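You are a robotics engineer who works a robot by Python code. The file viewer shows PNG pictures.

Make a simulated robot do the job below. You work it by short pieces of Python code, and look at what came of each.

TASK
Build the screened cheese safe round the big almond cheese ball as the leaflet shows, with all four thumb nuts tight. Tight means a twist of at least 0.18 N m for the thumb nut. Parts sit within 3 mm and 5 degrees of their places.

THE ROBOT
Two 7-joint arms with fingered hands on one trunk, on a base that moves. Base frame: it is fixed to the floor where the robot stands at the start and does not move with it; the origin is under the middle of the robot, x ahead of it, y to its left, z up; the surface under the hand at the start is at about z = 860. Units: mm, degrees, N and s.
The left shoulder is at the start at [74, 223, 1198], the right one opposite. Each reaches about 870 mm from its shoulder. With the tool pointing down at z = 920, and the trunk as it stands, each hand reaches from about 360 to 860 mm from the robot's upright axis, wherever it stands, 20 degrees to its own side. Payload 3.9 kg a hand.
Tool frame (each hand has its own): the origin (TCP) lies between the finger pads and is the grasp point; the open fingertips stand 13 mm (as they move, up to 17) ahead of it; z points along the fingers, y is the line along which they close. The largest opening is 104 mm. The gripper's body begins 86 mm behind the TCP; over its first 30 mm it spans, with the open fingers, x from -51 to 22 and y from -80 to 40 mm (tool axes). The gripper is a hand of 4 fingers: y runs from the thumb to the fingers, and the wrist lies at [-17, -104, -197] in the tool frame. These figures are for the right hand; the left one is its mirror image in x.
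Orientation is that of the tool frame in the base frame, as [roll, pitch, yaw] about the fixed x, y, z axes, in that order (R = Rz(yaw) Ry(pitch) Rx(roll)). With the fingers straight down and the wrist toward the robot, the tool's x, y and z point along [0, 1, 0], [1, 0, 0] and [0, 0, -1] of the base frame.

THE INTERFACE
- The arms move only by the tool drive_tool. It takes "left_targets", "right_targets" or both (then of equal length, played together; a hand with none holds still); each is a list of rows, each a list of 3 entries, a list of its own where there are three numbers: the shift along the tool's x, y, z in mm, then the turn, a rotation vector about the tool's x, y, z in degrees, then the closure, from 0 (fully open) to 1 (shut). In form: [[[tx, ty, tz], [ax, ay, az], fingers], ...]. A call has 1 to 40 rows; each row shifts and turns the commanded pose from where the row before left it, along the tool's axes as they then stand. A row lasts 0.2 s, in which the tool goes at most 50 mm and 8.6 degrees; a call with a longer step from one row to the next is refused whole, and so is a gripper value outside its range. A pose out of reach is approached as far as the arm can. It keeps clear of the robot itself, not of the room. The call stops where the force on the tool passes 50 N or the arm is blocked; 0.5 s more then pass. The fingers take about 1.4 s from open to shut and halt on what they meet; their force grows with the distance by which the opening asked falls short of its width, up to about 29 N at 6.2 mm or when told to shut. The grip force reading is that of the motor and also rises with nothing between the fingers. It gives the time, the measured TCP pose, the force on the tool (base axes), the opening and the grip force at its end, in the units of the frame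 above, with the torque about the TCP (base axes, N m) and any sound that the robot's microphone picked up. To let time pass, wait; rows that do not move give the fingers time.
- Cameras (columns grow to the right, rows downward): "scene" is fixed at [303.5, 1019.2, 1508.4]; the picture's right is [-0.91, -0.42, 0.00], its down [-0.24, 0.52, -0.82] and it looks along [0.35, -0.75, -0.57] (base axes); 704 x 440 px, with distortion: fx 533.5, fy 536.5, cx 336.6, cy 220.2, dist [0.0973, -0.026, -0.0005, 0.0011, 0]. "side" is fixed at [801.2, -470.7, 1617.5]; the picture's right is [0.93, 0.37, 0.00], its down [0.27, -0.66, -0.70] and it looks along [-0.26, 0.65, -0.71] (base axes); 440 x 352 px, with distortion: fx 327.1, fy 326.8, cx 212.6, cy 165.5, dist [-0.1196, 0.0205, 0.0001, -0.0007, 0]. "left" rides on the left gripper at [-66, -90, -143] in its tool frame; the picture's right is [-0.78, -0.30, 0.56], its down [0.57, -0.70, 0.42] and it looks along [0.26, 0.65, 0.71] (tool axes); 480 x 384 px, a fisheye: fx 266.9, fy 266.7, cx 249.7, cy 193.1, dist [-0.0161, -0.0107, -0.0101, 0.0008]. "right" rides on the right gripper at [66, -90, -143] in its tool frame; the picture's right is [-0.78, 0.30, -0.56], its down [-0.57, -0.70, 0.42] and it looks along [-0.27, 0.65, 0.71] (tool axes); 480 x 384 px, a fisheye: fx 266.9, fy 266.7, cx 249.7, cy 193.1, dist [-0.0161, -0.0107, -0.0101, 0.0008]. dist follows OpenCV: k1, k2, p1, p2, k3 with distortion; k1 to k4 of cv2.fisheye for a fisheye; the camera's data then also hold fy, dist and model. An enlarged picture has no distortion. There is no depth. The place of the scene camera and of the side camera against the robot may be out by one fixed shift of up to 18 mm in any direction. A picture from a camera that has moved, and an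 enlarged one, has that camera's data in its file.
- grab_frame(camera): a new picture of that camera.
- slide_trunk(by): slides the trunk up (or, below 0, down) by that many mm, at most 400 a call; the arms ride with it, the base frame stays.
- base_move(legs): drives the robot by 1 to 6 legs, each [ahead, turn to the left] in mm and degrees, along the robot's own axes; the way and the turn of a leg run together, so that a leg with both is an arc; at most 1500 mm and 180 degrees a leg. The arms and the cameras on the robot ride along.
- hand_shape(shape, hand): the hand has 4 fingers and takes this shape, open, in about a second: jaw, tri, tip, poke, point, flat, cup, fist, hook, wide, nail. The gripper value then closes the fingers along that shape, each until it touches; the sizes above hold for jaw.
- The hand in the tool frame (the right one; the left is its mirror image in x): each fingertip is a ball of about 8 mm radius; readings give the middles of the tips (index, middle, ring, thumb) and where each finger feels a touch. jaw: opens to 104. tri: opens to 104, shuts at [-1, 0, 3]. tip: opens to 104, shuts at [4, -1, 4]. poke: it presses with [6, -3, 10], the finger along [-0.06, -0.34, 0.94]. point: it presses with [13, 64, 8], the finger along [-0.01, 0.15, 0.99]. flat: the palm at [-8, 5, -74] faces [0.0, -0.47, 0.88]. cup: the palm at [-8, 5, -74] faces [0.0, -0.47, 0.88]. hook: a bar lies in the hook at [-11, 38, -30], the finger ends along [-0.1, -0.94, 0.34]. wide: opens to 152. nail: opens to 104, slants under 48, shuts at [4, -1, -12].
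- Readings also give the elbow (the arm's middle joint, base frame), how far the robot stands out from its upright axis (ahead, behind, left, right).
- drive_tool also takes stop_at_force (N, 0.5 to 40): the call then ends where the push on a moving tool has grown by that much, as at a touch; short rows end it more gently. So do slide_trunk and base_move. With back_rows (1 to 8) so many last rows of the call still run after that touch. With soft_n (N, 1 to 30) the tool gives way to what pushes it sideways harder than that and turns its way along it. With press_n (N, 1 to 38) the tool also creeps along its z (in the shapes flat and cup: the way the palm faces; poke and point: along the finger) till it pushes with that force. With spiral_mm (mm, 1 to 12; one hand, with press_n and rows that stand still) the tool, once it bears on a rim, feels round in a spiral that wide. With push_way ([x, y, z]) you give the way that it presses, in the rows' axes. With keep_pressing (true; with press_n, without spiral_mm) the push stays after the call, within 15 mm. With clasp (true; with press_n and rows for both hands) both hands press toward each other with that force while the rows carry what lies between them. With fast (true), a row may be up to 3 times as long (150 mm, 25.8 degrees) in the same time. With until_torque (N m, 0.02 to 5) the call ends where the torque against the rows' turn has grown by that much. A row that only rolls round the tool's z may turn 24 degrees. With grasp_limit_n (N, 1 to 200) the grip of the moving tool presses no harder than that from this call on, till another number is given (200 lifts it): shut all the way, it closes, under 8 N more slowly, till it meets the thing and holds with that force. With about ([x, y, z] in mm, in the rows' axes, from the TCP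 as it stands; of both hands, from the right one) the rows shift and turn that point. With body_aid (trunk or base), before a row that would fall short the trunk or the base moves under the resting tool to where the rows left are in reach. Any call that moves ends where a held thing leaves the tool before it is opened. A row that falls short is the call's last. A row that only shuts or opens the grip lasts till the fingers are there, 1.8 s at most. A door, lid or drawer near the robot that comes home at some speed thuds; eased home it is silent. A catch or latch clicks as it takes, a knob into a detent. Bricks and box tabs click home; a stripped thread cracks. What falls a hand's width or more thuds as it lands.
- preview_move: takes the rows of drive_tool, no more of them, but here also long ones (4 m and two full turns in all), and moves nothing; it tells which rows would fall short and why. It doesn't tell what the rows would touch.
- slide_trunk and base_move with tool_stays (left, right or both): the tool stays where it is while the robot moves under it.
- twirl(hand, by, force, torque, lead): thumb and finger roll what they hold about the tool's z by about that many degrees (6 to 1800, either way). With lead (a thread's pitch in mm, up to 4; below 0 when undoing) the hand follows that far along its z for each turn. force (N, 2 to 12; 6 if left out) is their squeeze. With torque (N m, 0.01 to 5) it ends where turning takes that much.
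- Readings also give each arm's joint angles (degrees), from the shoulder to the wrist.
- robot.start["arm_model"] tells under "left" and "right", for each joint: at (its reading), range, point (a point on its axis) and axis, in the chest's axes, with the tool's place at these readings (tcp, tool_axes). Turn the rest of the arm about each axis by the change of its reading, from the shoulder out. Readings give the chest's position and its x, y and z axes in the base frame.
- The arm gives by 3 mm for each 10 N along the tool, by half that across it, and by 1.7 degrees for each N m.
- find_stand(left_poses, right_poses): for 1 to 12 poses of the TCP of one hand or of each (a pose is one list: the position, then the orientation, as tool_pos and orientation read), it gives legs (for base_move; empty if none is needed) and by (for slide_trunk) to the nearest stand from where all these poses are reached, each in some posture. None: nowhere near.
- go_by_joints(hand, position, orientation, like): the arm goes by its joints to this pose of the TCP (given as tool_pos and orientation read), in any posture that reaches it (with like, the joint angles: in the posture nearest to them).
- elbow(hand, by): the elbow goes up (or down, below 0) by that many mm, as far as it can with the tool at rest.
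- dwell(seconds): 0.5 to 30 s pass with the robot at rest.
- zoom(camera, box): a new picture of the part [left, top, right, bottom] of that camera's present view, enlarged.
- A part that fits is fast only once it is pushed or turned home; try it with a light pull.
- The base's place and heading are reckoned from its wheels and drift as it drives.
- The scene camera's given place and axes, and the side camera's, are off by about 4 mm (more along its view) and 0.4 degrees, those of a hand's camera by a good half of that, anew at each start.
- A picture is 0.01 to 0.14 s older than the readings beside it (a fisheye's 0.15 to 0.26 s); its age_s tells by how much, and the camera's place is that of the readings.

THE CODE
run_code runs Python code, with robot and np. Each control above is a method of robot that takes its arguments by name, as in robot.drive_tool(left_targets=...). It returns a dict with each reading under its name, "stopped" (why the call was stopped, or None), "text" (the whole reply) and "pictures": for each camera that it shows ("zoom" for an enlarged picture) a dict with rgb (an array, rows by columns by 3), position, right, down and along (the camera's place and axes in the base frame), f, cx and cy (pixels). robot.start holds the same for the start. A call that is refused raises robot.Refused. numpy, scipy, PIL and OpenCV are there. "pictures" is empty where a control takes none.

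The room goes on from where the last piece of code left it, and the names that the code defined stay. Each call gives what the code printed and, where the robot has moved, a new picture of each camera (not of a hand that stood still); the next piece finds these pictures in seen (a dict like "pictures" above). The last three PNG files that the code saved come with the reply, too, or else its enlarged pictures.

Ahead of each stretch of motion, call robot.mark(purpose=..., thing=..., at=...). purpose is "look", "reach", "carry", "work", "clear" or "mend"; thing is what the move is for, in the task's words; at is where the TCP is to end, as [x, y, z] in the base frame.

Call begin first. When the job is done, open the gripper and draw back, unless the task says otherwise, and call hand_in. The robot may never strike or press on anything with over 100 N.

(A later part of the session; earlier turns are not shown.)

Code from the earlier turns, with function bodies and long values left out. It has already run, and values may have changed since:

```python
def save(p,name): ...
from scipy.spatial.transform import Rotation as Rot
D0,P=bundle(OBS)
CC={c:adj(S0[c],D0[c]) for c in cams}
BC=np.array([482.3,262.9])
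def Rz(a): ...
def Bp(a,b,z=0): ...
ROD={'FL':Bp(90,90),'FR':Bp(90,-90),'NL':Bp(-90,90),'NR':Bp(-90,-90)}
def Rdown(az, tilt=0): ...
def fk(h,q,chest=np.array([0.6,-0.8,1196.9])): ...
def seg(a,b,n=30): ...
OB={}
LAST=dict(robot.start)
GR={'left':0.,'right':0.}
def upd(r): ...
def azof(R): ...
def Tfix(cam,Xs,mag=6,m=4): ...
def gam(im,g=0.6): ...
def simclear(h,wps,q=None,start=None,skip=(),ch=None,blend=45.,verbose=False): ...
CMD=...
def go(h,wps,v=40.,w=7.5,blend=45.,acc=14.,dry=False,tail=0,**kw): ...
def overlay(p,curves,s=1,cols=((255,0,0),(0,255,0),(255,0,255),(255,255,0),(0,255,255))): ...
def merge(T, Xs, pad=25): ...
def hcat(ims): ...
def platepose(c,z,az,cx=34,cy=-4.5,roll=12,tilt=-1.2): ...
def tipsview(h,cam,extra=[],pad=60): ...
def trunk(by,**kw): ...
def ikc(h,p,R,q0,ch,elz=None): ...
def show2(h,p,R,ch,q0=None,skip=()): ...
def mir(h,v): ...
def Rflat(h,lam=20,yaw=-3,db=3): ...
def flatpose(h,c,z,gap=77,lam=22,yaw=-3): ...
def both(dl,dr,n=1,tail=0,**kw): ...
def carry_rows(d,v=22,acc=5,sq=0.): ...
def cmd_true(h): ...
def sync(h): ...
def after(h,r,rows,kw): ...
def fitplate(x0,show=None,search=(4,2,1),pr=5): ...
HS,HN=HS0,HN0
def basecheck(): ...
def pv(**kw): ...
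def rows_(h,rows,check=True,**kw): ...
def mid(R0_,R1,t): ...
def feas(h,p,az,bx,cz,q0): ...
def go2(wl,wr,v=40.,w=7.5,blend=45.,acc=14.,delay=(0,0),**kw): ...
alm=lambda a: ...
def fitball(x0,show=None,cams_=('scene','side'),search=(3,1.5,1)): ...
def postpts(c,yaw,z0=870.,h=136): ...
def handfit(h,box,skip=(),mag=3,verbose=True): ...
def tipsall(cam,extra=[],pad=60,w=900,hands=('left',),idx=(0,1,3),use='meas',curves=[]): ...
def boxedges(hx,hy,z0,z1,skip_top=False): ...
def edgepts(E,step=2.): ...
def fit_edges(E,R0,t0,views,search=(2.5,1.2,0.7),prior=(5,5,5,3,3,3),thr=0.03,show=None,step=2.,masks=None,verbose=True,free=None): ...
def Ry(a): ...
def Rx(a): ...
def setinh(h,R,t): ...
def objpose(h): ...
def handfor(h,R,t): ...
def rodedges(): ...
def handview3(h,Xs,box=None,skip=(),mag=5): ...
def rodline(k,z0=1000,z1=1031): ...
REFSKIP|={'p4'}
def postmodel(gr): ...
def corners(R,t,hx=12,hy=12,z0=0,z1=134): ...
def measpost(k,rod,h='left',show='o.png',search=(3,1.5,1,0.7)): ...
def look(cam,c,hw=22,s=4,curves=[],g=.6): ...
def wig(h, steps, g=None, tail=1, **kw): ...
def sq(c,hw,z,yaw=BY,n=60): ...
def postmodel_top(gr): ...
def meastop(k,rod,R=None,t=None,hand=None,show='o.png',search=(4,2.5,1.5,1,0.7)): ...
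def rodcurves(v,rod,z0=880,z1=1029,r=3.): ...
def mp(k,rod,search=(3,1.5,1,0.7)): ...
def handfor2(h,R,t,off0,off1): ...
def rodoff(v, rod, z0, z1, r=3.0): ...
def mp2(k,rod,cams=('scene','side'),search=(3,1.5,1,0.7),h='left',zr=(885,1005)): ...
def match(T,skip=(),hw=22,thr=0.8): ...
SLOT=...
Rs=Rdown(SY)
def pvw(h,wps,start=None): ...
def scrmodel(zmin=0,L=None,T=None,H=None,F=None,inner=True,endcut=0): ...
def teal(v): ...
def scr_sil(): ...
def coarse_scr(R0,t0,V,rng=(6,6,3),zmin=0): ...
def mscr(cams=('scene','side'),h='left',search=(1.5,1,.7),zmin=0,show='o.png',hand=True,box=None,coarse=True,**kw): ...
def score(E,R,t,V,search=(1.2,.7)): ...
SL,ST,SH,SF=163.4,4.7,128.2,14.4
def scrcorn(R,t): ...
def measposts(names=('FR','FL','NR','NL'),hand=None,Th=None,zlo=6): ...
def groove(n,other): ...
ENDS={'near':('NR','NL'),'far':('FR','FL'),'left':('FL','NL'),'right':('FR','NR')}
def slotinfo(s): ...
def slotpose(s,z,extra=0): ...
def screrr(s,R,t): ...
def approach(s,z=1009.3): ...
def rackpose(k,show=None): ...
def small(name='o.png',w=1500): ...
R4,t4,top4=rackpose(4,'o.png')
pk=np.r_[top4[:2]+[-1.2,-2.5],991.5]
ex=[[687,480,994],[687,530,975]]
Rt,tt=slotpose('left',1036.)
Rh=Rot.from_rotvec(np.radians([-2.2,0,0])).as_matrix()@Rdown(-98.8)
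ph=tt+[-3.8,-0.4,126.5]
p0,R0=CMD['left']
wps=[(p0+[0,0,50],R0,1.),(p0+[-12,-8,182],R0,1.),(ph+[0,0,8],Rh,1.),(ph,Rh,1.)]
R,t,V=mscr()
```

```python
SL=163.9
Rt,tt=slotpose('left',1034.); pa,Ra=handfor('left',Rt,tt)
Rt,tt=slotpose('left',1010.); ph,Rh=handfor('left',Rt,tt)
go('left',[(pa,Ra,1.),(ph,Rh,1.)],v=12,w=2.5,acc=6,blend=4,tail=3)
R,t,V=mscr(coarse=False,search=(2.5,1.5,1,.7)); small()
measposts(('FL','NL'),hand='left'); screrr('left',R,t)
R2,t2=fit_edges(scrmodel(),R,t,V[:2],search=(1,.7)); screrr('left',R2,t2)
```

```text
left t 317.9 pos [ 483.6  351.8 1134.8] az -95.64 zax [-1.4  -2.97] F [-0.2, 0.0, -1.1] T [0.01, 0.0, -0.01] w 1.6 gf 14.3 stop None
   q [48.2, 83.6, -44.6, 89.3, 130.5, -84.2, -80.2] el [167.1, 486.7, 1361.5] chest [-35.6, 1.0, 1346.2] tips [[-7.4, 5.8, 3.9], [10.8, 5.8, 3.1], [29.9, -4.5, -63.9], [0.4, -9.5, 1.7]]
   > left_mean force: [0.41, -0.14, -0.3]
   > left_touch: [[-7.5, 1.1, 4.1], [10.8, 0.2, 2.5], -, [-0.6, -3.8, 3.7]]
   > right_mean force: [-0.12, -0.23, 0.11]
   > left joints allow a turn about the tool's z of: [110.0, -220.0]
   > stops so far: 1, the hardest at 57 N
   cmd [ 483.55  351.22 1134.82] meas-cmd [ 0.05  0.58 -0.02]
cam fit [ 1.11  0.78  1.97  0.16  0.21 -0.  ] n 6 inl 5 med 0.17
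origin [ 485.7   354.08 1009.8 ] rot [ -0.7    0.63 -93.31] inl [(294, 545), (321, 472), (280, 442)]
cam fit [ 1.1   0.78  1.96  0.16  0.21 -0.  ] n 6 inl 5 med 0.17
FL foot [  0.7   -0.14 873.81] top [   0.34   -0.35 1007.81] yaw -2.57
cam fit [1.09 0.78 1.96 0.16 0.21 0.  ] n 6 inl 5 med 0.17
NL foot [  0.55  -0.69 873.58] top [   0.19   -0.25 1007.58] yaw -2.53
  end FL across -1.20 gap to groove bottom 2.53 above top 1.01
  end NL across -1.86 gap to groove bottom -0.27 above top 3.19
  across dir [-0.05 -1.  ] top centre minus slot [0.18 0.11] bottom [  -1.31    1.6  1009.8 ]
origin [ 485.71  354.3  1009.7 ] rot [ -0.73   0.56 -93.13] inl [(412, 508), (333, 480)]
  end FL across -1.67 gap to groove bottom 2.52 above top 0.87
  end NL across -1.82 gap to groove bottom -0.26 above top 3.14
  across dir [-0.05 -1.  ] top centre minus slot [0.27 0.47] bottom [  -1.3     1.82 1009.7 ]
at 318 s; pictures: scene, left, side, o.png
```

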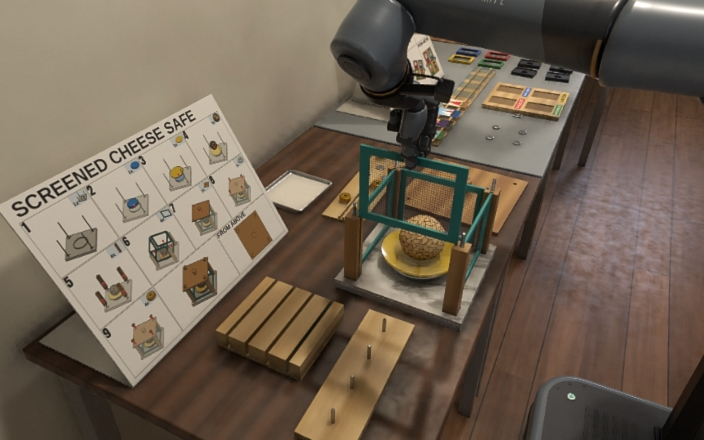

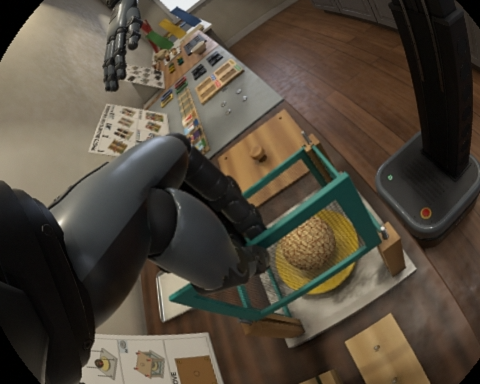

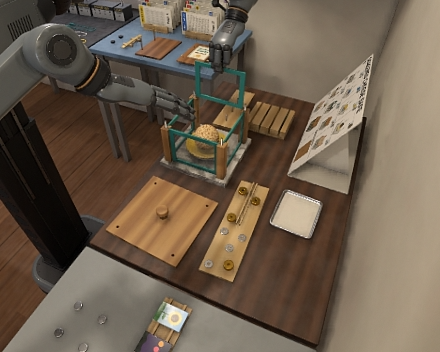

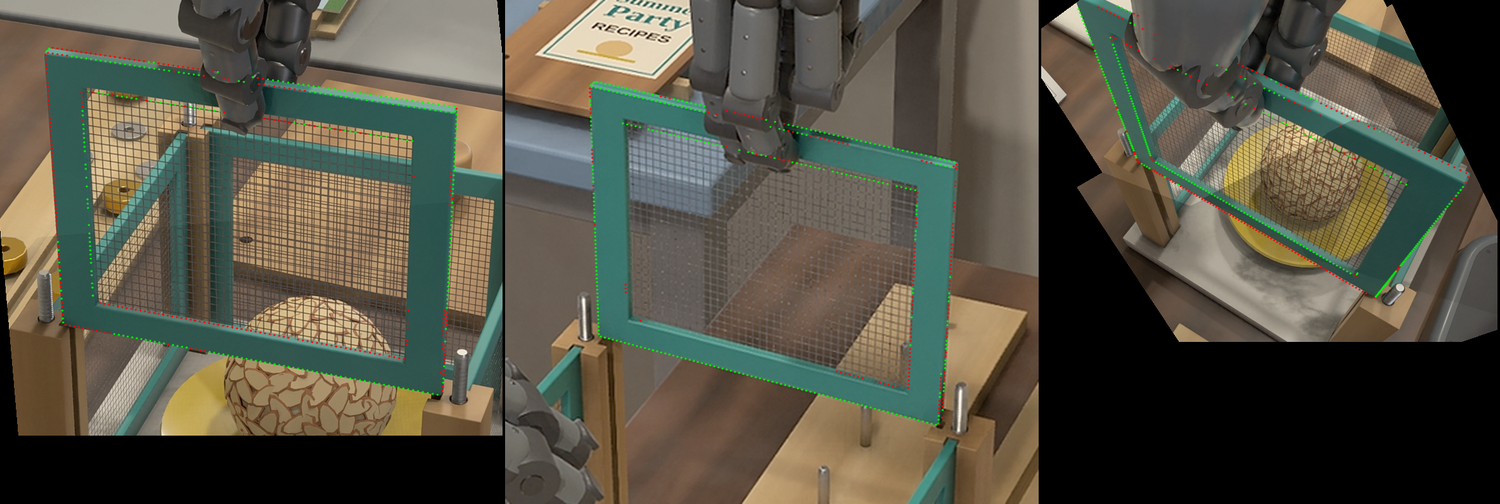

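```python
robot.mark(purpose='work',thing='last screen into the left-hand grooves',at=[484,351,1004])
wig('left',[([0.65,-0.6,0],[0,0,0])]*2+[([0,-0.15,-0.5],[0,0,0])]*4+[([0,0,-1.5],[0,0,0])]*5,tail=2,stop_at_force=3)
R,t,V=mscr(coarse=False,search=(4,2.5,1.5,1,.7)); screrr('left',R,t); small()
```

```text
left t 320.7 pos [ 485.   349.7 1127.2] az -95.64 zax [-1.4  -2.97] F [-0.5, 0.1, -0.5] T [0.0, 0.0, -0.01] w 1.6 gf 14.0 stop None
   q [47.7, 82.9, -44.8, 89.1, 129.9, -83.5, -80.6] el [169.1, 485.0, 1354.3] chest [-35.6, 1.0, 1346.2] tips [[-7.4, 5.8, 3.9], [10.8, 5.8, 3.1], [29.9, -4.5, -63.9], [0.4, -9.5, 1.7]]
   > left_mean force: [0.02, -0.12, -0.82]
   > left_touch: [[-7.0, 1.1, 3.5], [10.9, -0.4, 3.2], -, [-0.4, -4.0, 2.7]]
   > right_mean force: [-0.29, -0.01, 0.07]
   > left joints allow a turn about the tool's z of: [110.0, -220.0]
   > stops so far: 1, the hardest at 57 N
   cmd [ 484.85  349.42 1125.32] meas-cmd [0.15 0.28 1.88]
cam fit [ 0.95  2.25  1.72  0.23  0.09 -0.07] n 6 inl 5 med 0.17
origin [ 486.75  353.02 1000.68] rot [ -0.71   0.71 -93.13] inl [(357, 547), (329, 490), (288, 442)]
  end FL across -0.47 gap to groove bottom 1.42 above top -8.12
  end NL across -0.59 gap to groove bottom 0.84 above top -5.91
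  across dir [-0.05 -1.  ] top centre minus slot [ 1.24 -1.13] bottom [  -0.26    0.54 1000.68]
at 321 s; pictures: scene, left, side, o.png
```

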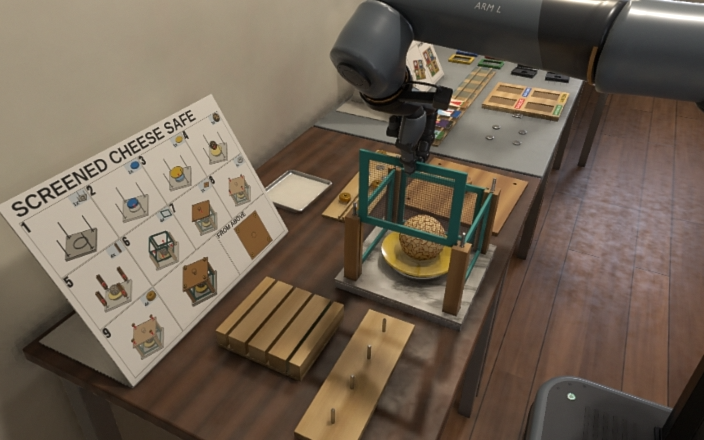

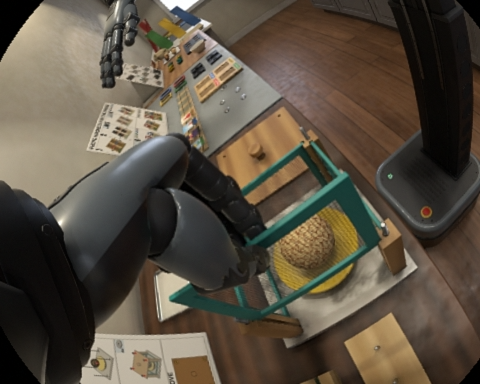

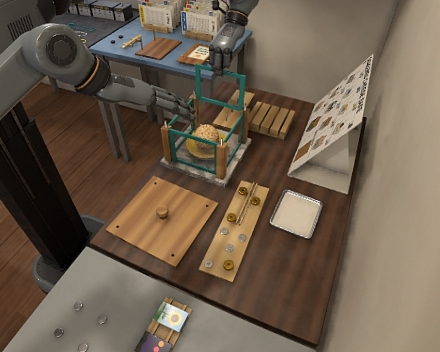

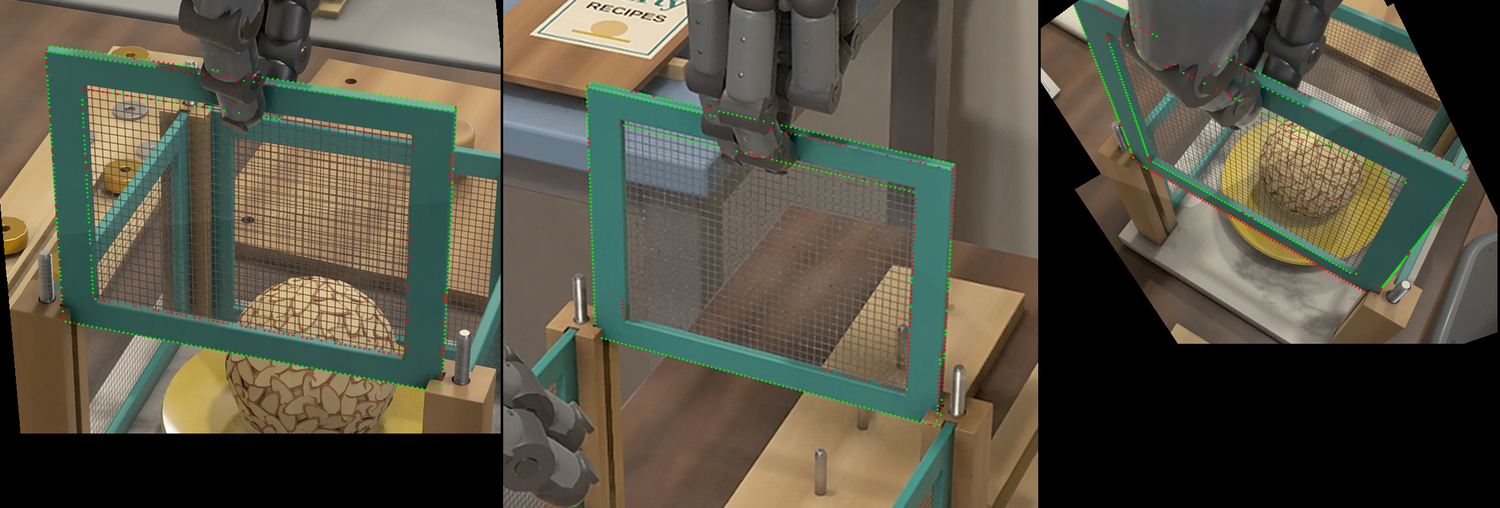

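```python
wig('left',[([-0.2,0.18,-5],[-0.11,-0.11,0])]*6+[([0,0,-5],[0,0,0])]*18+[([0,0,-2.3],[0,0,0]),([0,0,-1.3],[0,0,0])],tail=2,stop_at_force=4)
print(objpose('left')[1])
print({k:np.round(v,2) for k,v in P.items() if k[0] in 'hlk'})
kc=np.array([470.2,-26,886])
Xs=np.array([kc+[i,j,k] for i in(-25,25) for j in(-25,25) for k in(-20,18)])
ims=[]
for c in('scene','side'):
    v=merge(Tfix(c,Xs,m=6),Xs,10); v['rgb']=gam(v['rgb']); ims.append(overlay(v,[],3))
save(hcat(ims),'o.png')
```

```text
resync; cmd was [ 483.65  350.5  1001.72]
left t 326.8 pos [ 483.9  349.8 1002.5] az -95.57 zax [-0.89 -3.93] F [-0.3, -0.2, 0.9] T [0.02, -0.02, 0.0] w 1.3 gf 14.3 stop stopped in row 28 (left hand): the force on the tool changed by as much as was asked; the commanded pose now lies on the row's line, as far along as the tool got
   q [40.2, 73.9, -48.9, 82.2, 124.5, -75.7, -90.1] el [178.9, 475.4, 1303.7] chest [-35.8, 0.6, 1348.3] tips [[-7.4, 5.8, 3.9], [10.8, 5.8, 3.1], [29.9, -4.5, -63.9], [0.4, -9.5, 1.7]]
   > left_mean force: [0.44, 0.49, 3.34]
   > left_touch: [[-8.8, 0.4, 3.6], [11.0, -0.3, 3.2], -, [-0.4, -4.3, 2.7]]
   > right_mean force: [-0.23, -0.28, -0.19]
   > left joints allow a turn about the tool's z of: [110.0, -60.0]
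   > stops so far: 1, the hardest at 57 N
   > stopped in row 28 (left hand): the force on the tool changed by as much as was asked; the commanded pose now lies on the row's line, as far along as the tool got
   cmd [ 483.12  350.27 1002.33] meas-cmd [ 0.78 -0.47  0.17]
[486.35 352.34 877.69]
{'hFL': array([569.52,  53.73, 868.67]), 'hFR': array([ 550.08, -125.18,  868.32]), 'hNL': array([390.54,  73.26, 868.34]), 'hNR': array([ 371.05, -105.72,  868.07]), 'lFL': array([595.72,  74.92, 868.75]), 'lNL': array([369.28,  99.65, 868.3 ])}
at 327 s; pictures: scene, left, side, o.png
```

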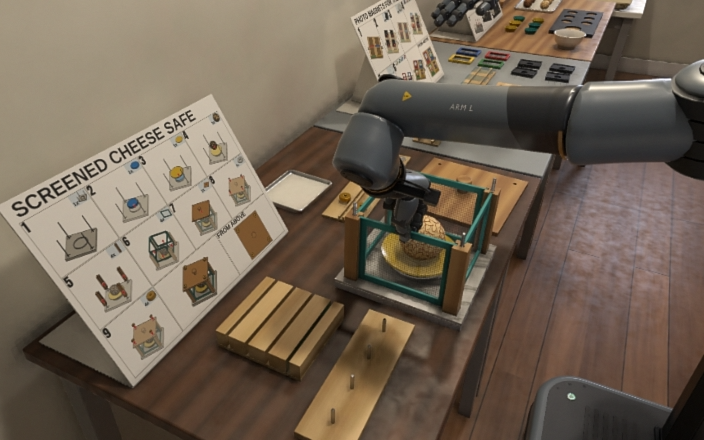

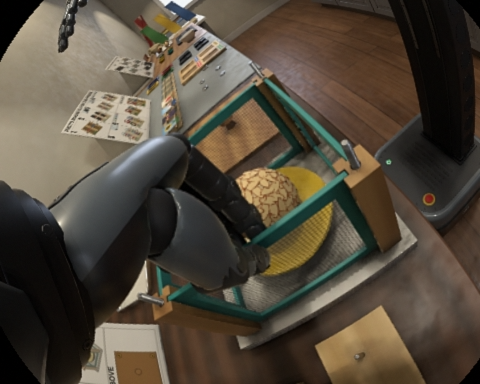

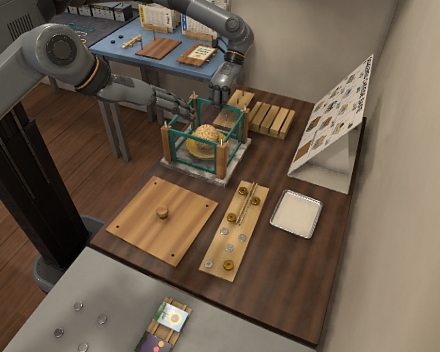

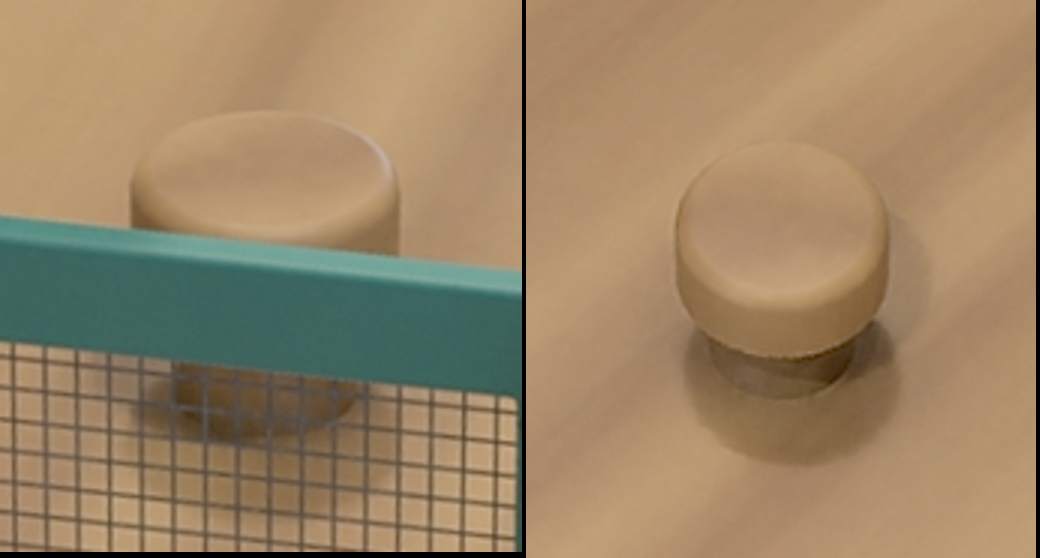

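```python
for s in SLOT:
    a,b=ENDS[s]; OB['s'+s]=(seg(ROD[a]+[0,0,1003],ROD[b]+[0,0,1003],30),3)
def occl(h,q,p,R,cam,Xs):
    s=1 if h=='right' else -1; pts=fk(h,np.array(q,float),np.array(LAST['chest position']))[2]
    S=[(np.array(p)+R@np.array([s*c[0],c[1],c[2]]),r) for c,r in HS]+[(np.array(p)+R@np.array(c),r) for c,r in(((0,0,-10),25),((0,30,-40),28),((0,-30,-40),22))]
    S+=[(x,45) for x in seg(pts[3],pts[5],15)]+[(pts[3],62)]+[(x,55) for x in seg(pts[1],pts[3],8)]
    o=np.array(CC[cam]['position']) if isinstance(CC[cam],dict) else None; out=[]
    for X in Xs:
        d=np.array(X)-o; L=np.linalg.norm(d); d/=L
        out.append(round(min(np.linalg.norm((c-o)-np.clip((c-o)@d,0,L)*d)-r for c,r in S)))
    return out
LC=[Bp(a,b,1040) for a,b in((114,114),(114,-114),(-114,114),(-114,-114))]
p0,R0=CMD['left']
for pp,az in (((275,440,1075),-30),((290,470,1040),-45),((300,520,1040),-60),((250,420,1060),-60)):
    Rq=Rdown(az); pp=np.array(pp,float)
    q,st=simclear('left',[(p0+[0,2,35],R0,.8),(p0+[-40,70,62],mid(R0,Rq,.3),.8),(pp,Rq,.8)],skip=('sleft',),blend=30)
    print(pp,az,'scene',occl('left',q,pp,Rq,'scene',LC))
print(CMD['right'][0],azof(CMD['right'][1]))
Rr=Rdown(45); kn=np.array([470.2,-26,895.])
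q,st=simclear('right',[(kn+[0,0,60],Rr,.5),(kn,Rr,.5)])
q2,st2=simclear('right',[(kn+[0,0,185],Rr,.5),(np.r_[BC,1080],Rdown(48.2),.5),(np.r_[BC,1062],Rdown(48.2),.5)],q=q,start=st)
print('side',occl('right',q2,st2[0],st2[1],'side',LC),'scene',occl('right',q2,st2[0],st2[1],'scene',LC))
```

```text
clear [(68, 'rodFL', 'knuck', [484.0, 350.0, 1012.0]), (76, 'post3', 'knuck', [484.0, 350.0, 1012.0]), (84, 'sfar', 'knuck', [484.0, 350.0, 1012.0])] 
  end q [ 26. 140. -67. 130. 179. -23. -89.] el [  -6.  432. 1547.] margins [ 87.   7.  80.  14. -15.  38.  82.]
[ 275.  440. 1075.] -30 scene [209, 158, 47, 20]
 clear [(68, 'rodFL', 'knuck', [484.0, 350.0, 1012.0]), (76, 'post3', 'knuck', [484.0, 350.0, 1012.0]), (84, 'sfar', 'knuck', [484.0, 350.0, 1012.0])] 
  end q [  19.  128.  -62.  115.  176.  -35. -100.] el [  28.  467. 1507.] margins [ 84.  19.  85.  29. -12.  37.  72.]
[ 290.  470. 1040.] -45 scene [191, 157, 17, 47]
 clear [(68, 'rodFL', 'knuck', [484.0, 350.0, 1012.0]), (76, 'post3', 'knuck', [484.0, 350.0, 1012.0]), (84, 'sfar', 'knuck', [484.0, 350.0, 1012.0])] 
  end q [  15.  120.  -56.   99.  168.  -52. -107.] el [  45.  486. 1474.] margins [81. 27. 91. 45. -4. 37. 65.]
[ 300.  520. 1040.] -60 scene [157, 129, 4, 33]
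 clear [(68, 'rodFL', 'knuck', [484.0, 350.0, 1012.0]), (77, 'post3', 'knuck', [484.0, 350.0, 1012.0]), (85, 'sfar', 'knuck', [484.0, 350.0, 1012.0])] 
  end q [  22.  135.  -63.  126.  174.  -40. -108.] el [  13.  447. 1533.] margins [ 86.  12.  84.  18. -10.  37.  64.]
[ 250.  420. 1060.] -60 scene [242, 192, 81, 45]
[ 475.83  -60.25 1209.26] 44.7062542169892
 clear [(150, 'post4', 'knuck', [470.0, -26.0, 902.0]), (156, 'sright', 'knuck', [470.0, -26.0, 921.0]), (164, 'sfar', 'knuck', [470.0, -26.0, 921.0])] 
  end q [ 29.  41. -64. 104.  28. -46.  26.] el [ 189. -377. 1152.] margins [ 95.  64.  83.  14.  99.  40. 143.]
 clear [(108, 'rodFR', 'knuck', [478.0, 158.0, 1080.0]), (115, 'rodFL', 'knuck', [482.0, 263.0, 1062.0]), (117, 'rodNR', 'thumb', [482.0, 263.0, 1062.0])] 
  end q [ 64.   2. -67.  79.  37. -64.  39.] el [ 302. -153. 1226.] margins [ 95.  25.  80.  20. 121.  44. 133.]
side [88, 139, -16, 72] scene [117, 12, 139, 85]
at 327 s; pictures: none, as the robot has not moved
```

```python
for pp,az in (((500,470,1220),-70),((520,450,1200),-60),((520,480,1180),-50),((480,450,1200),-70)):
    Rq=Rdown(az); pp=np.array(pp,float)
    q,st=simclear('left',[(p0+[0,2,45],R0,.8),(pp,Rq,.8)],skip=('sleft',),blend=30)
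    print(pp,az,'scene',occl('left',q,pp,Rq,'scene',LC+[Bp(0,0,1075),Bp(0,114,1040)]))
```

```text
clear [(68, 'rodFL', 'knuck', [484.0, 350.0, 1012.0]), (76, 'post3', 'knuck', [484.0, 350.0, 1012.0]), (85, 'sfar', 'knuck', [484.0, 350.0, 1012.0])] 
  end q [ 51.  92. -41.  78. 130. -85. -68.] el [ 138.  495. 1396.] margins [107.  55.  98.  58.  33.  30.  82.]
[ 500.  470. 1220.] -70 scene [76, -1, 149, 97, 51, 88]
 clear [(68, 'rodFL', 'knuck', [484.0, 350.0, 1012.0]), (76, 'post3', 'knuck', [484.0, 350.0, 1012.0]), (84, 'sfar', 'knuck', [484.0, 350.0, 1012.0])] 
  end q [ 49.  92. -43.  83. 128. -74. -58.] el [ 134.  497. 1394.] margins [107.  55.  98.  58.  34.  37.  82.]
[ 520.  450. 1200.] -60 scene [69, 6, 156, 92, 62, 91]
 clear [(68, 'rodFL', 'knuck', [484.0, 350.0, 1012.0]), (76, 'post3', 'knuck', [484.0, 350.0, 1012.0]), (84, 'sfar', 'knuck', [484.0, 350.0, 1012.0])] 
  end q [ 46.  95. -44.  83. 128. -67. -54.] el [ 122.  500. 1397.] margins [107.  52.  98.  58.  34.  37.  82.]
[ 520.  480. 1180.] -50 scene [35, 6, 134, 74, 53, 68]
 clear [(68, 'rodFL', 'knuck', [484.0, 350.0, 1012.0]), (76, 'post3', 'knuck', [484.0, 350.0, 1012.0]), (84, 'sfar', 'knuck', [484.0, 350.0, 1012.0])] 
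  end q [ 45.  97. -41.  87. 134. -78. -68.] el [ 113.  500. 1407.] margins [107.  50.  98.  56.  30.  37.  82.]
[ 480.  450. 1200.] -70 scene [83, -15, 129, 89, 26, 74]
at 327 s; pictures: none, as the robot has not moved
```

```python
robot.mark(purpose='clear',thing='screen (left)',at=[530,450,1205])
rows_('left',[[[0,0,0],[0,0,0],0.82]])
robot.mark(purpose='reach',thing='lid knob',at=[469,-26.5,895])
upd(robot.hand_shape(shape='tri',hand='right')); GR['right']=0.; sync('right')
p0,R0=CMD['left']
kn=np.array([470.2,-26,895.])
go2([(p0+[0,2,45],R0,.82),(np.array([530,450,1205.]),Rdown(-55),.82)],[(kn+[-1.5,-0.5,80],Rr,.5),(kn+[-1.5,-0.5,24],Rr,.5)],blend=30)
ex=[kn+[0,0,5],kn-[0,0,25]]
save(hcat([tipsall('scene',ex,w=700,hands=('right',)),tipsall('side',ex,w=700,hands=('right',))]),'o.png')
```

```text
left t 328.2 pos [ 484.   349.8 1002. ] az -95.57 zax [-0.89 -3.93] F [-0.4, -0.3, -0.5] T [0.03, 0.03, -0.01] w 19.6 gf 0.0 stop None
   q [40.2, 73.8, -48.9, 82.2, 124.4, -75.7, -90.2] el [178.9, 475.4, 1303.7] chest [-35.6, 0.7, 1348.3] tips [[-7.9, 17.7, 3.8], [10.8, 17.0, 4.1], [30.3, -6.7, -55.1], [-1.2, -18.5, 2.3]]
   > left_mean force: [0.35, 0.03, 0.27]
   > right_mean force: [-0.04, -0.3, 0.15]
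   > left joints allow a turn about the tool's z of: [110.0, -60.0]
   > stops so far: 1, the hardest at 57 N
   cmd [ 483.12  350.27 1002.33] meas-cmd [ 0.88 -0.47 -0.33]
left t 331.6 pos [ 531.8  451.2 1204.9] az -54.80 zax [-0.  0.] F [-0.4, 0.4, 0.1] T [-0.02, 0.01, -0.03] w 19.8 gf 0.2 stop None
   q [49.5, 92.7, -42.3, 83.9, 125.6, -71.6, -52.5] el [134.3, 493.3, 1394.3] chest [-35.6, 0.8, 1348.1] tips [[-7.9, 17.7, 3.8], [10.8, 17.0, 4.1], [29.9, -7.4, -53.3], [-1.2, -18.5, 2.3]]
   > left joints allow a turn about the tool's z of: [60.0, -230.0]
   > right joints allow a turn about the tool's z of: [120.0, -200.0]
   > stops so far: 1, the hardest at 57 N
   cmd [ 530.  450. 1205.] meas-cmd [ 1.8  1.2 -0.1]
right t 331.6 pos [469.5 -27.1 918.1] az 44.60 zax [-0.07  0.07] F [-0.1, 0.1, -0.3] T [0.02, 0.04, -0.02] w 50.7 gf 0.1 stop None
   q [29.8, 42.4, -62.5, 108.2, 29.5, -49.0, 27.1] el [191.7, -382.9, 1158.9] chest [-35.6, 0.8, 1348.1] tips [[10.2, 33.2, 4.1], [-11.5, 33.9, 3.9], [-30.8, -6.9, -53.8], [-0.6, -34.1, 3.4]]
   > left joints allow a turn about the tool's z of: [60.0, -230.0]
   > right joints allow a turn about the tool's z of: [120.0, -200.0]
   > stops so far: 1, the hardest at 57 N
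   cmd [468.7 -26.5 919. ] meas-cmd [ 0.8 -0.6 -0.9]
at 332 s; pictures: scene, right, left, side, o.png
```

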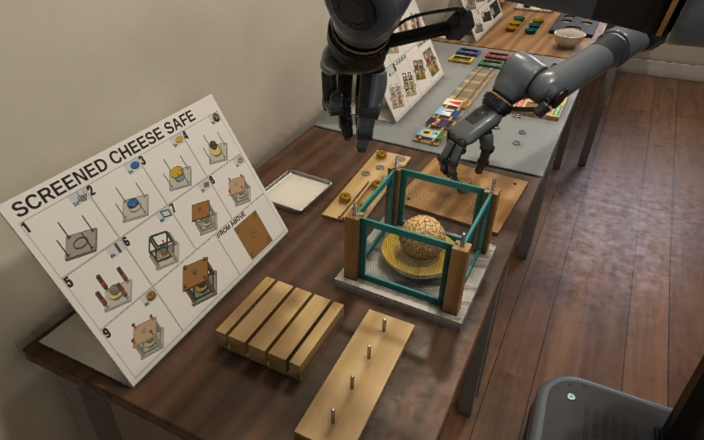

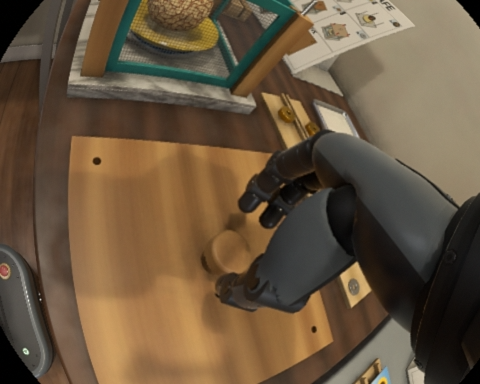

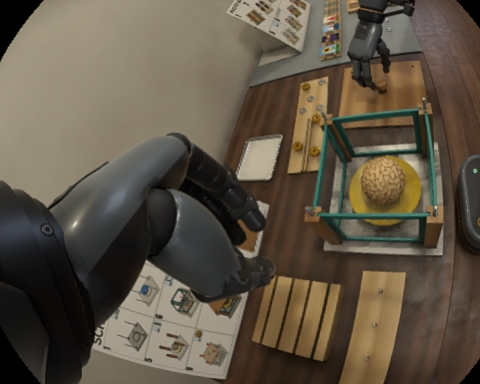

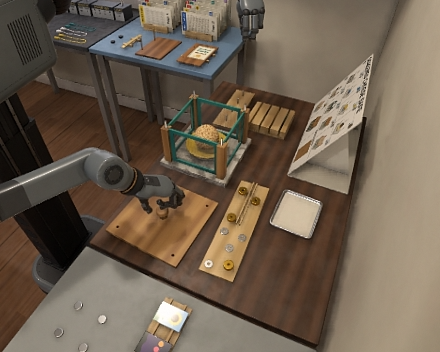

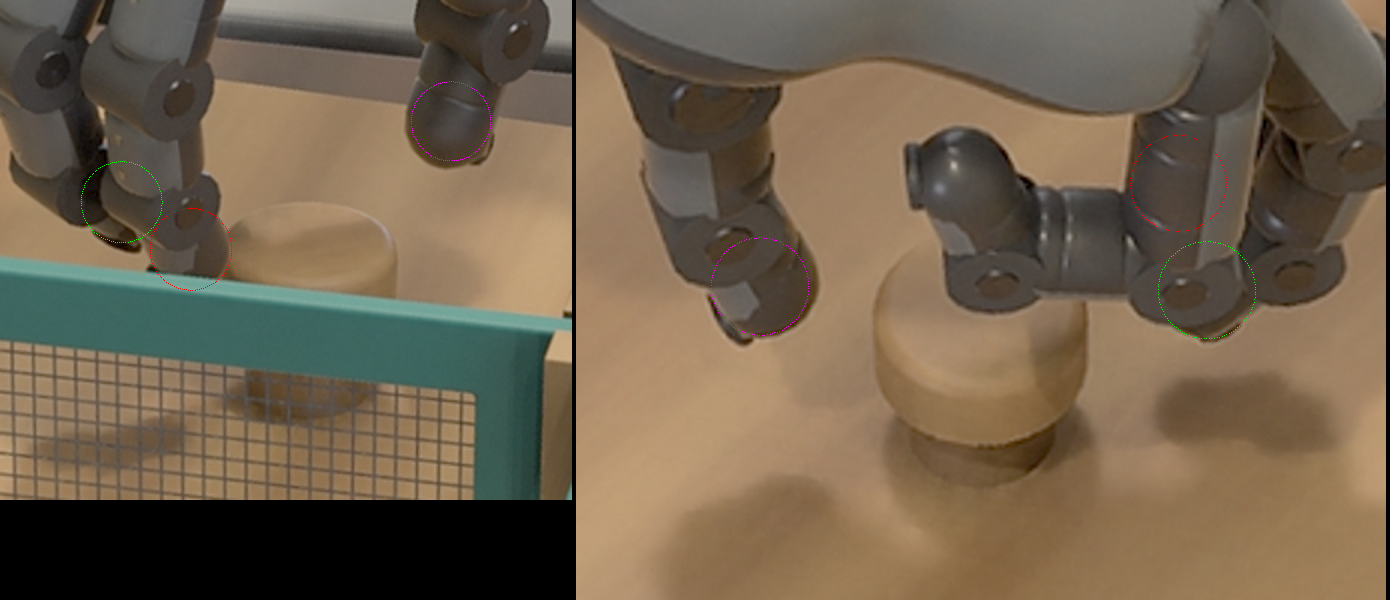

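```python
Vs=[]
Xs=np.array([Bp(a,b,z) for a in(-105,105) for b in(-105,105) for z in(875,1035)])
Vs=[merge(Tfix(c,Xs,m=6,mag=5),Xs,20) for c in('scene','side')]
for s in SLOT:
    Rt,tt=slotpose(s,878.); R1,t1=fit_edges(scrmodel(endcut=8),Rt,tt,Vs,search=(2.5,1.2,.7),prior=(1,1,5,1,1,1),verbose=False)
    print(s,'foot',(t1-tt).round(2),'top z at ends',[(t1+R1@[0,y,SH])[2].round(2) for y in(-80,80)])
save(hcat([gam(v['rgb'],.7) for v in Vs]),'o2.png'); small('o2.png')
p,Rq=CMD['right']
go('right',[(p+[-0.85,2.1,-22.6],Rq,0.5)],v=15,acc=8)
rows_('right',[[[0,0,0],[0,0,0],1.0]],grasp_limit_n=20)
save(hcat([tipsall('scene',ex,w=700,hands=('right',)),tipsall('side',ex,w=700,hands=('right',))]),'o.png')
```

```text
near foot [-0.3  -0.24  0.35] top z at ends [np.float64(1006.41), np.float64(1006.69)]
far foot [0.1  4.08 0.48] top z at ends [np.float64(1006.73), np.float64(1006.62)]
left foot [0.38 0.77 0.42] top z at ends [np.float64(1006.53), np.float64(1006.71)]
right foot [ 0.54 -0.42  0.17] top z at ends [np.float64(1006.26), np.float64(1006.48)]
right t 332.8 pos [468.9 -24.1 895.8] az 44.60 zax [-0.07  0.07] F [-0.3, -0.3, -0.2] T [-0.01, 0.0, -0.01] w 51.3 gf 0.1 stop None
   q [28.7, 40.4, -63.6, 104.8, 27.5, -46.6, 26.9] el [187.9, -378.6, 1151.6] chest [-35.7, 0.7, 1348.1] tips [[10.5, 34.4, 3.7], [-11.1, 33.5, 3.9], [-30.8, -6.9, -53.8], [-0.4, -35.3, 2.6]]
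   > right joints allow a turn about the tool's z of: [110.0, -200.0]
   > stops so far: 1, the hardest at 57 N
   cmd [467.85 -24.4  896.4 ] meas-cmd [ 1.05  0.3  -0.6 ]
right t 334.3 pos [468.9 -24.1 896.1] az 44.60 zax [-0.07  0.07] F [-1.1, -0.7, 0.6] T [0.02, 0.0, -0.02] w 25.1 gf 13.7 stop None
   q [28.7, 40.4, -63.6, 104.8, 27.5, -46.7, 26.9] el [187.9, -378.6, 1151.6] chest [-35.6, 0.9, 1348.1] tips [[8.1, 19.2, 4.1], [-10.6, 19.4, 3.9], [-30.3, -7.2, -54.5], [0.4, -24.2, 3.4]]
   > left_mean force: [0.07, 0.15, -0.18]
   > right_mean force: [-0.03, -0.05, 0.1]
   > right_touch: [[5.0, 12.9, 3.7], [-8.9, 14.5, 4.4], -, [-0.8, -16.8, 4.7]]
   > right joints allow a turn about the tool's z of: [110.0, -200.0]
   > stops so far: 1, the hardest at 57 N
   cmd [467.85 -24.4  896.4 ] meas-cmd [ 1.05  0.3  -0.3 ]
at 334 s; pictures: scene, right, side, o2.png, o.png
```

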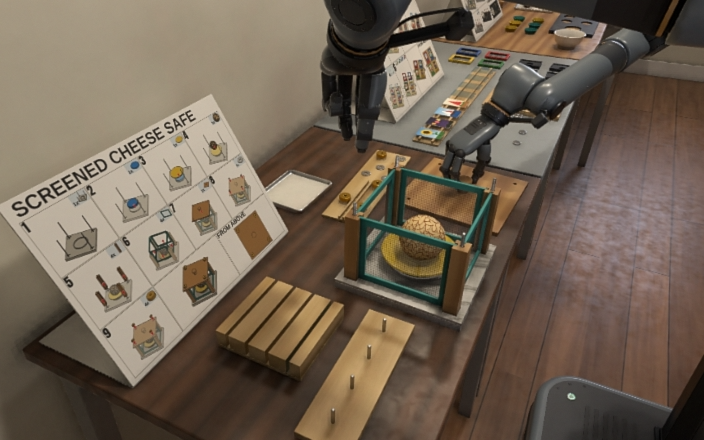

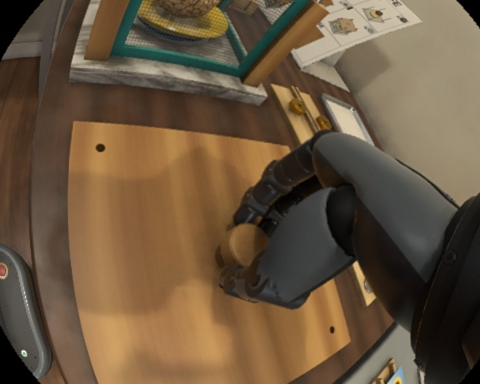

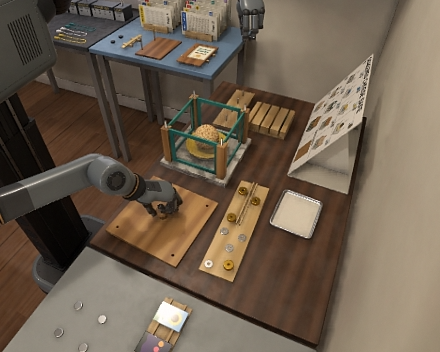

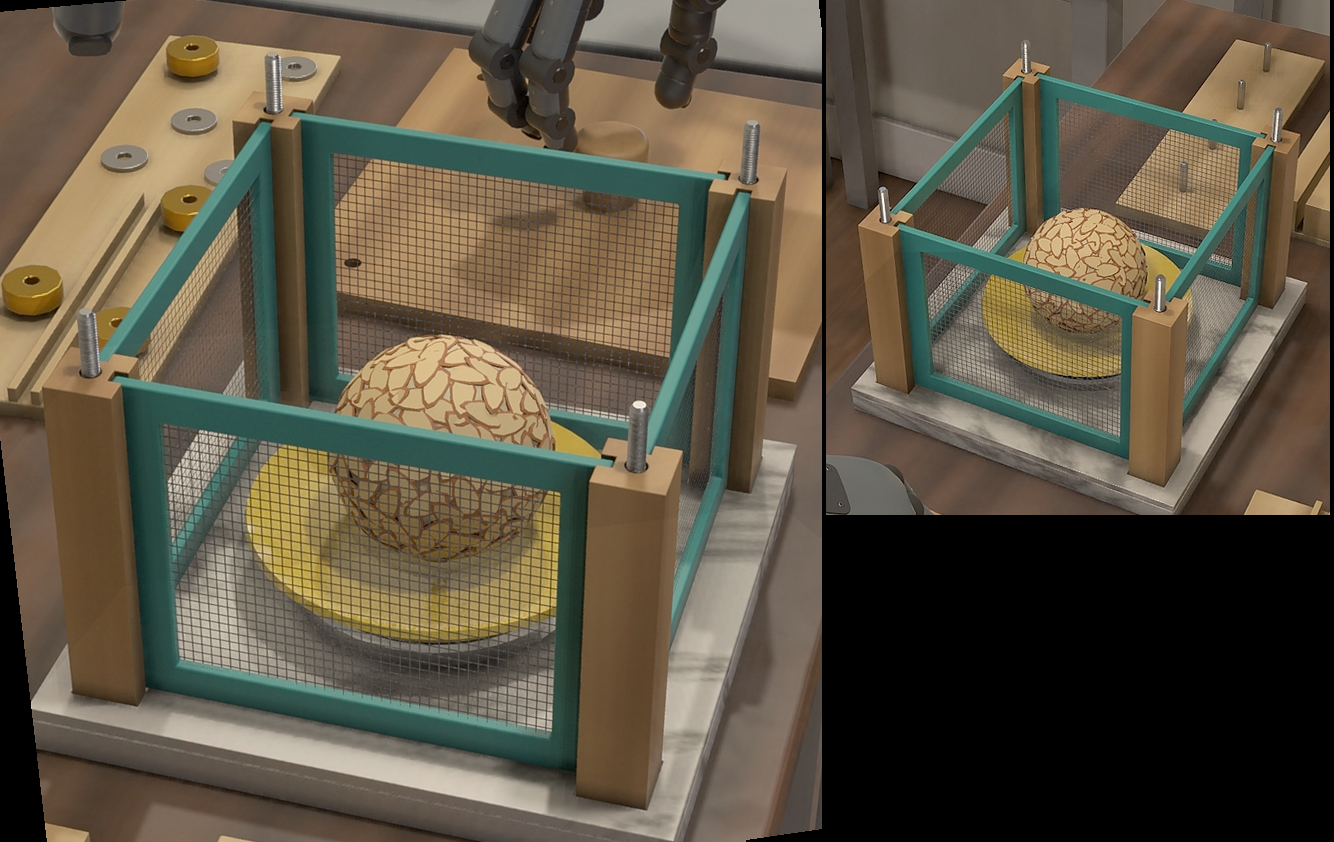

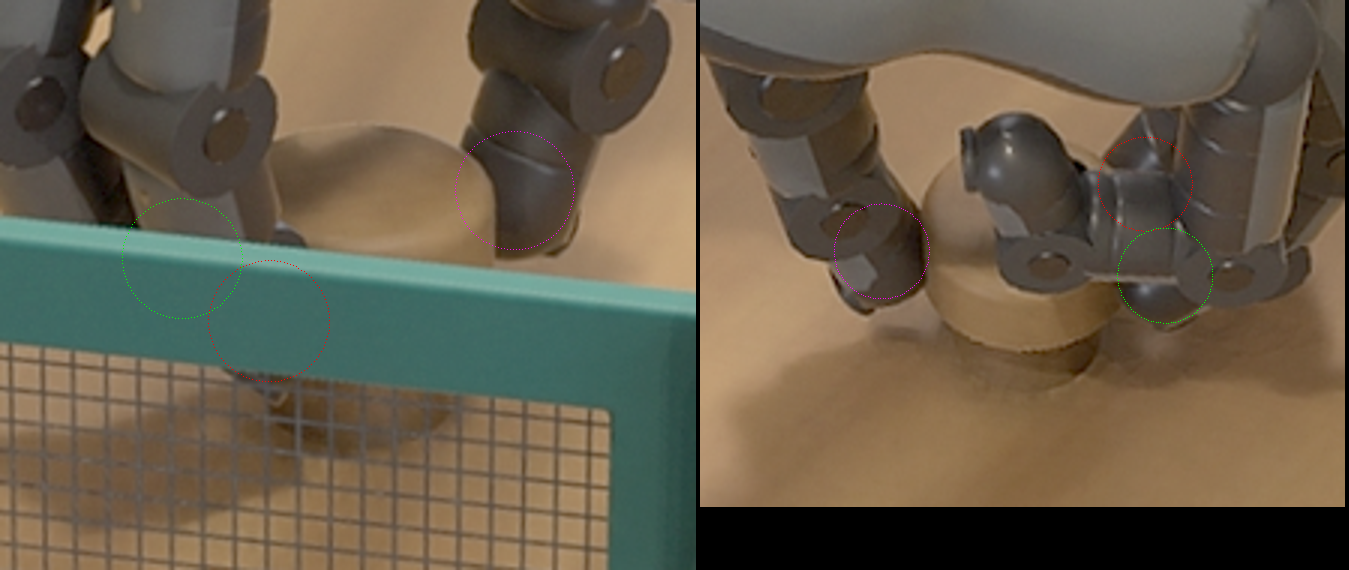

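```python
for k in('hFL','hFR','hNL','hNR','lFL','lNL'): REFSKIP.add(k)
def lidmodel():
    E=boxedges(114,114,0,8)
    t=np.linspace(0,2*np.pi,9)
    return E
def lidpts():
    Pm,Tm,Nm=edgepts(boxedges(114,114,0,8),3.)
    a=np.linspace(0,2*np.pi,24,endpoint=False); Ph=[];Th=[]
    for x in(-90,90):
        for y in(-90,90):
            Ph.append(np.c_[x+4*np.cos(a),y+4*np.sin(a),8+0*a]); Th.append(np.c_[-np.sin(a),np.cos(a),0*a])
    Ph=np.vstack(Ph);Th=np.vstack(Th); Nh=np.tile([[0,0,1.],[0,0,1.]],(len(Ph),1,1))
    return np.vstack([Pm,Ph]),np.vstack([Tm,Th]),np.vstack([Nm,Nh])
def mlid(search=(3,1.5,1,.7),show='o.png',extra=[],h='right'):
    R,t=objpose(h); Xs=np.array([t+R@[a,b,z] for a in(-118,118) for b in(-118,118) for z in(-12,20)])
    V=[merge(Tfix(c,Xs,m=6,mag=5),Xs,20) for c in('scene','side')]+extra
    R,t=fit_edges(lidpts(),R,t,V,show=show,search=search); setinh(h,R,t)
    if show: small(show)
    return R,t,V
setinh('right',Rz(-6.23),np.array([470.2,-26,860.3]))
R,t,V=mlid(show=None)
p,Rq=CMD['right']
robot.mark(purpose='carry',thing='lid onto the rods',at=[480,264,1044])
go('right',[(p+[0,0,30],Rq,1.),(p+[2,25,188],Rz(1)@Rq,1.)],v=35,acc=9,tail=3)
R,t,V=mlid(search=(9,6,3,1.5,1,.7))
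```

```text
origin [470.11 -26.08 860.32] rot [ 0.07 -0.1  -6.22] inl [(304, 457), (367, 478)]
right t 337.1 pos [ 469.6    0.2 1085.5] az 46.10 zax [-0.07  0.07] F [-0.1, 0.3, -3.7] T [-0.02, 0.02, 0.01] w 22.4 gf 19.6 stop None
   q [42.6, 45.5, -53.3, 123.5, 44.6, -68.3, 30.6] el [243.2, -383.5, 1210.0] chest [-35.2, 0.5, 1348.0] tips [[8.1, 19.2, 4.1], [-10.6, 19.4, 3.9], [-30.2, -5.0, -63.6], [0.2, -22.3, 3.4]]
   > left_mean force: [-0.14, 0.13, 0.11]
   > right_mean force: [0.23, -0.54, -4.03]
   > right_touch: [[5.7, 14.0, 5.2], [-8.7, 14.9, 3.6], -, [-0.3, -16.5, 3.3]]
   > right joints allow a turn about the tool's z of: [70.0, -210.0]
   > stops so far: 1, the hardest at 57 N
   cmd [ 469.85    0.6  1084.4 ] meas-cmd [-0.25 -0.4   1.1 ]
origin [ 472.19   -0.31 1047.86] rot [ 0.11  0.47 -5.23] inl [(339, 468), (312, 354)]
at 337 s; pictures: scene, right, side, o.png
```

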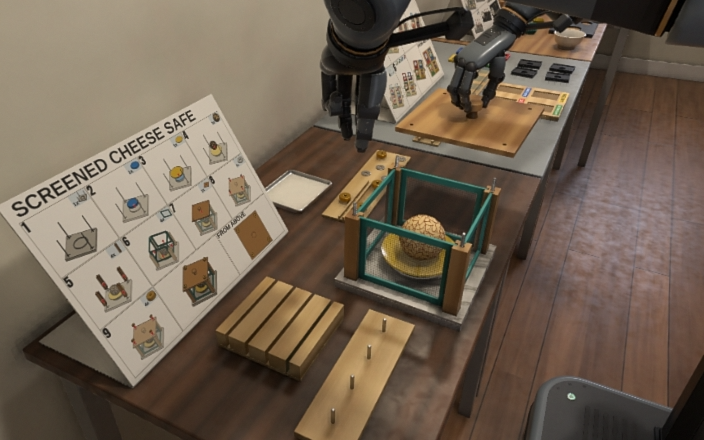

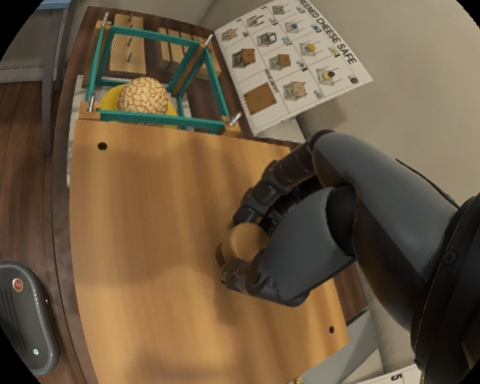

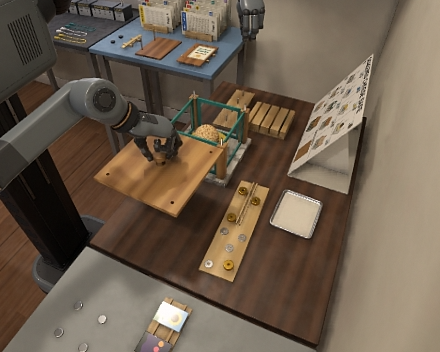

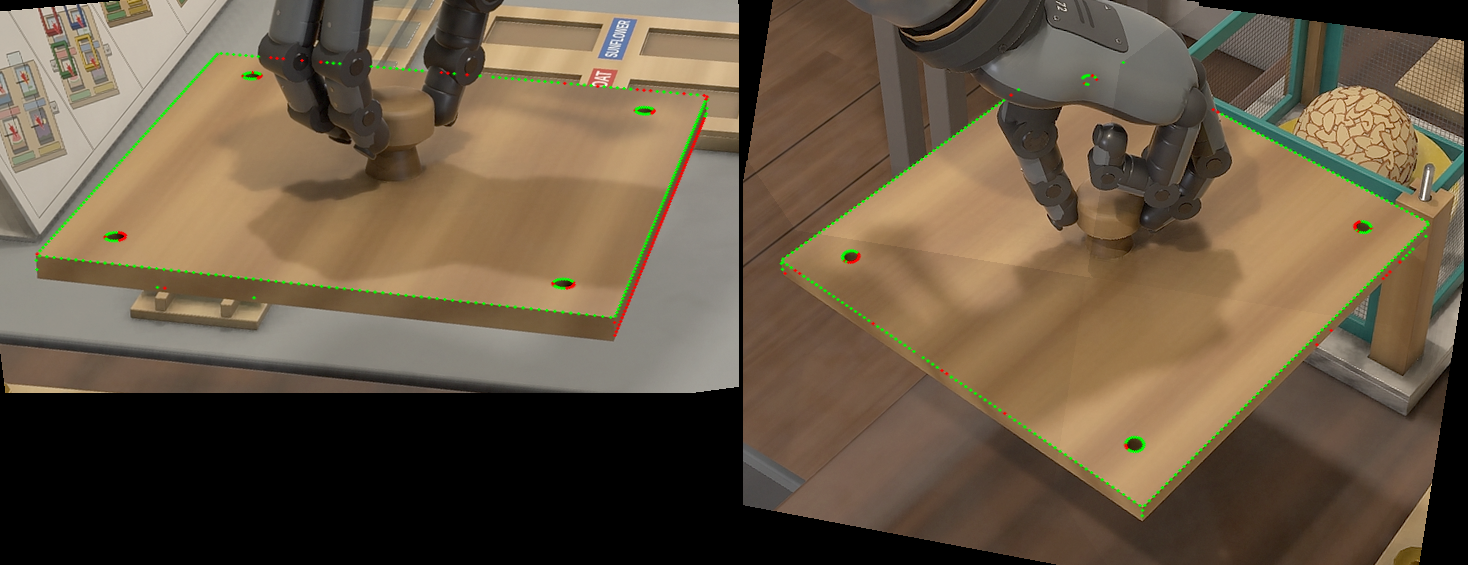

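```python
LT=8.; LHR=4.; LW=114.
def lidpts(T=None,r=None,W=None):
    T=T or LT; r=r or LHR; W=W or LW
    Pm,Tm,Nm=edgepts(boxedges(W,W,0,T),3.)
    a=np.linspace(0,2*np.pi,24,endpoint=False); Ph=[];Th=[]
    for x in(-90,90):
        for y in(-90,90):
            Ph.append(np.c_[x+r*np.cos(a),y+r*np.sin(a),T+0*a]); Th.append(np.c_[-np.sin(a),np.cos(a),0*a])
    Ph=np.vstack(Ph);Th=np.vstack(Th); Nh=np.tile([[0,0,1.],[0,0,1.]],(len(Ph),1,1))
    return np.vstack([Pm,Ph]),np.vstack([Tm,Th]),np.vstack([Nm,Nh])
top=t+R[:,2]*8; b=dict(T=10.,r=4.,W=114.)
for k,vals in(('T',np.arange(8,12.6,.5)),('r',np.arange(3.6,4.9,.2)),('W',np.arange(113.4,114.7,.2))):
    sc=[]
    for v in vals:
        d=dict(b); d[k]=v; sc.append(score(lidpts(**d),R,top-R[:,2]*d['T'],V)[0])
    b[k]=float(vals[int(np.argmax(sc))]); print(k,dict(zip(vals.round(1).tolist(),sc)))
print(b)
```

```text
T {8.0: 661, 8.5: 718, 9.0: 776, 9.5: 920, 10.0: 943, 10.5: 807, 11.0: 660, 11.5: 629, 12.0: 663, 12.5: 658}
r {3.6: 994, 3.8: 987, 4.0: 943, 4.2: 878, 4.4: 837, 4.6: 824, 4.8: 824}
W {113.4: 640, 113.6: 724, 113.8: 889, 114.0: 994, 114.2: 945, 114.4: 713, 114.6: 663}
{'T': 10.0, 'r': 3.6, 'W': 114.00000000000001}
at 337 s; pictures: none, as the robot has not moved
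```

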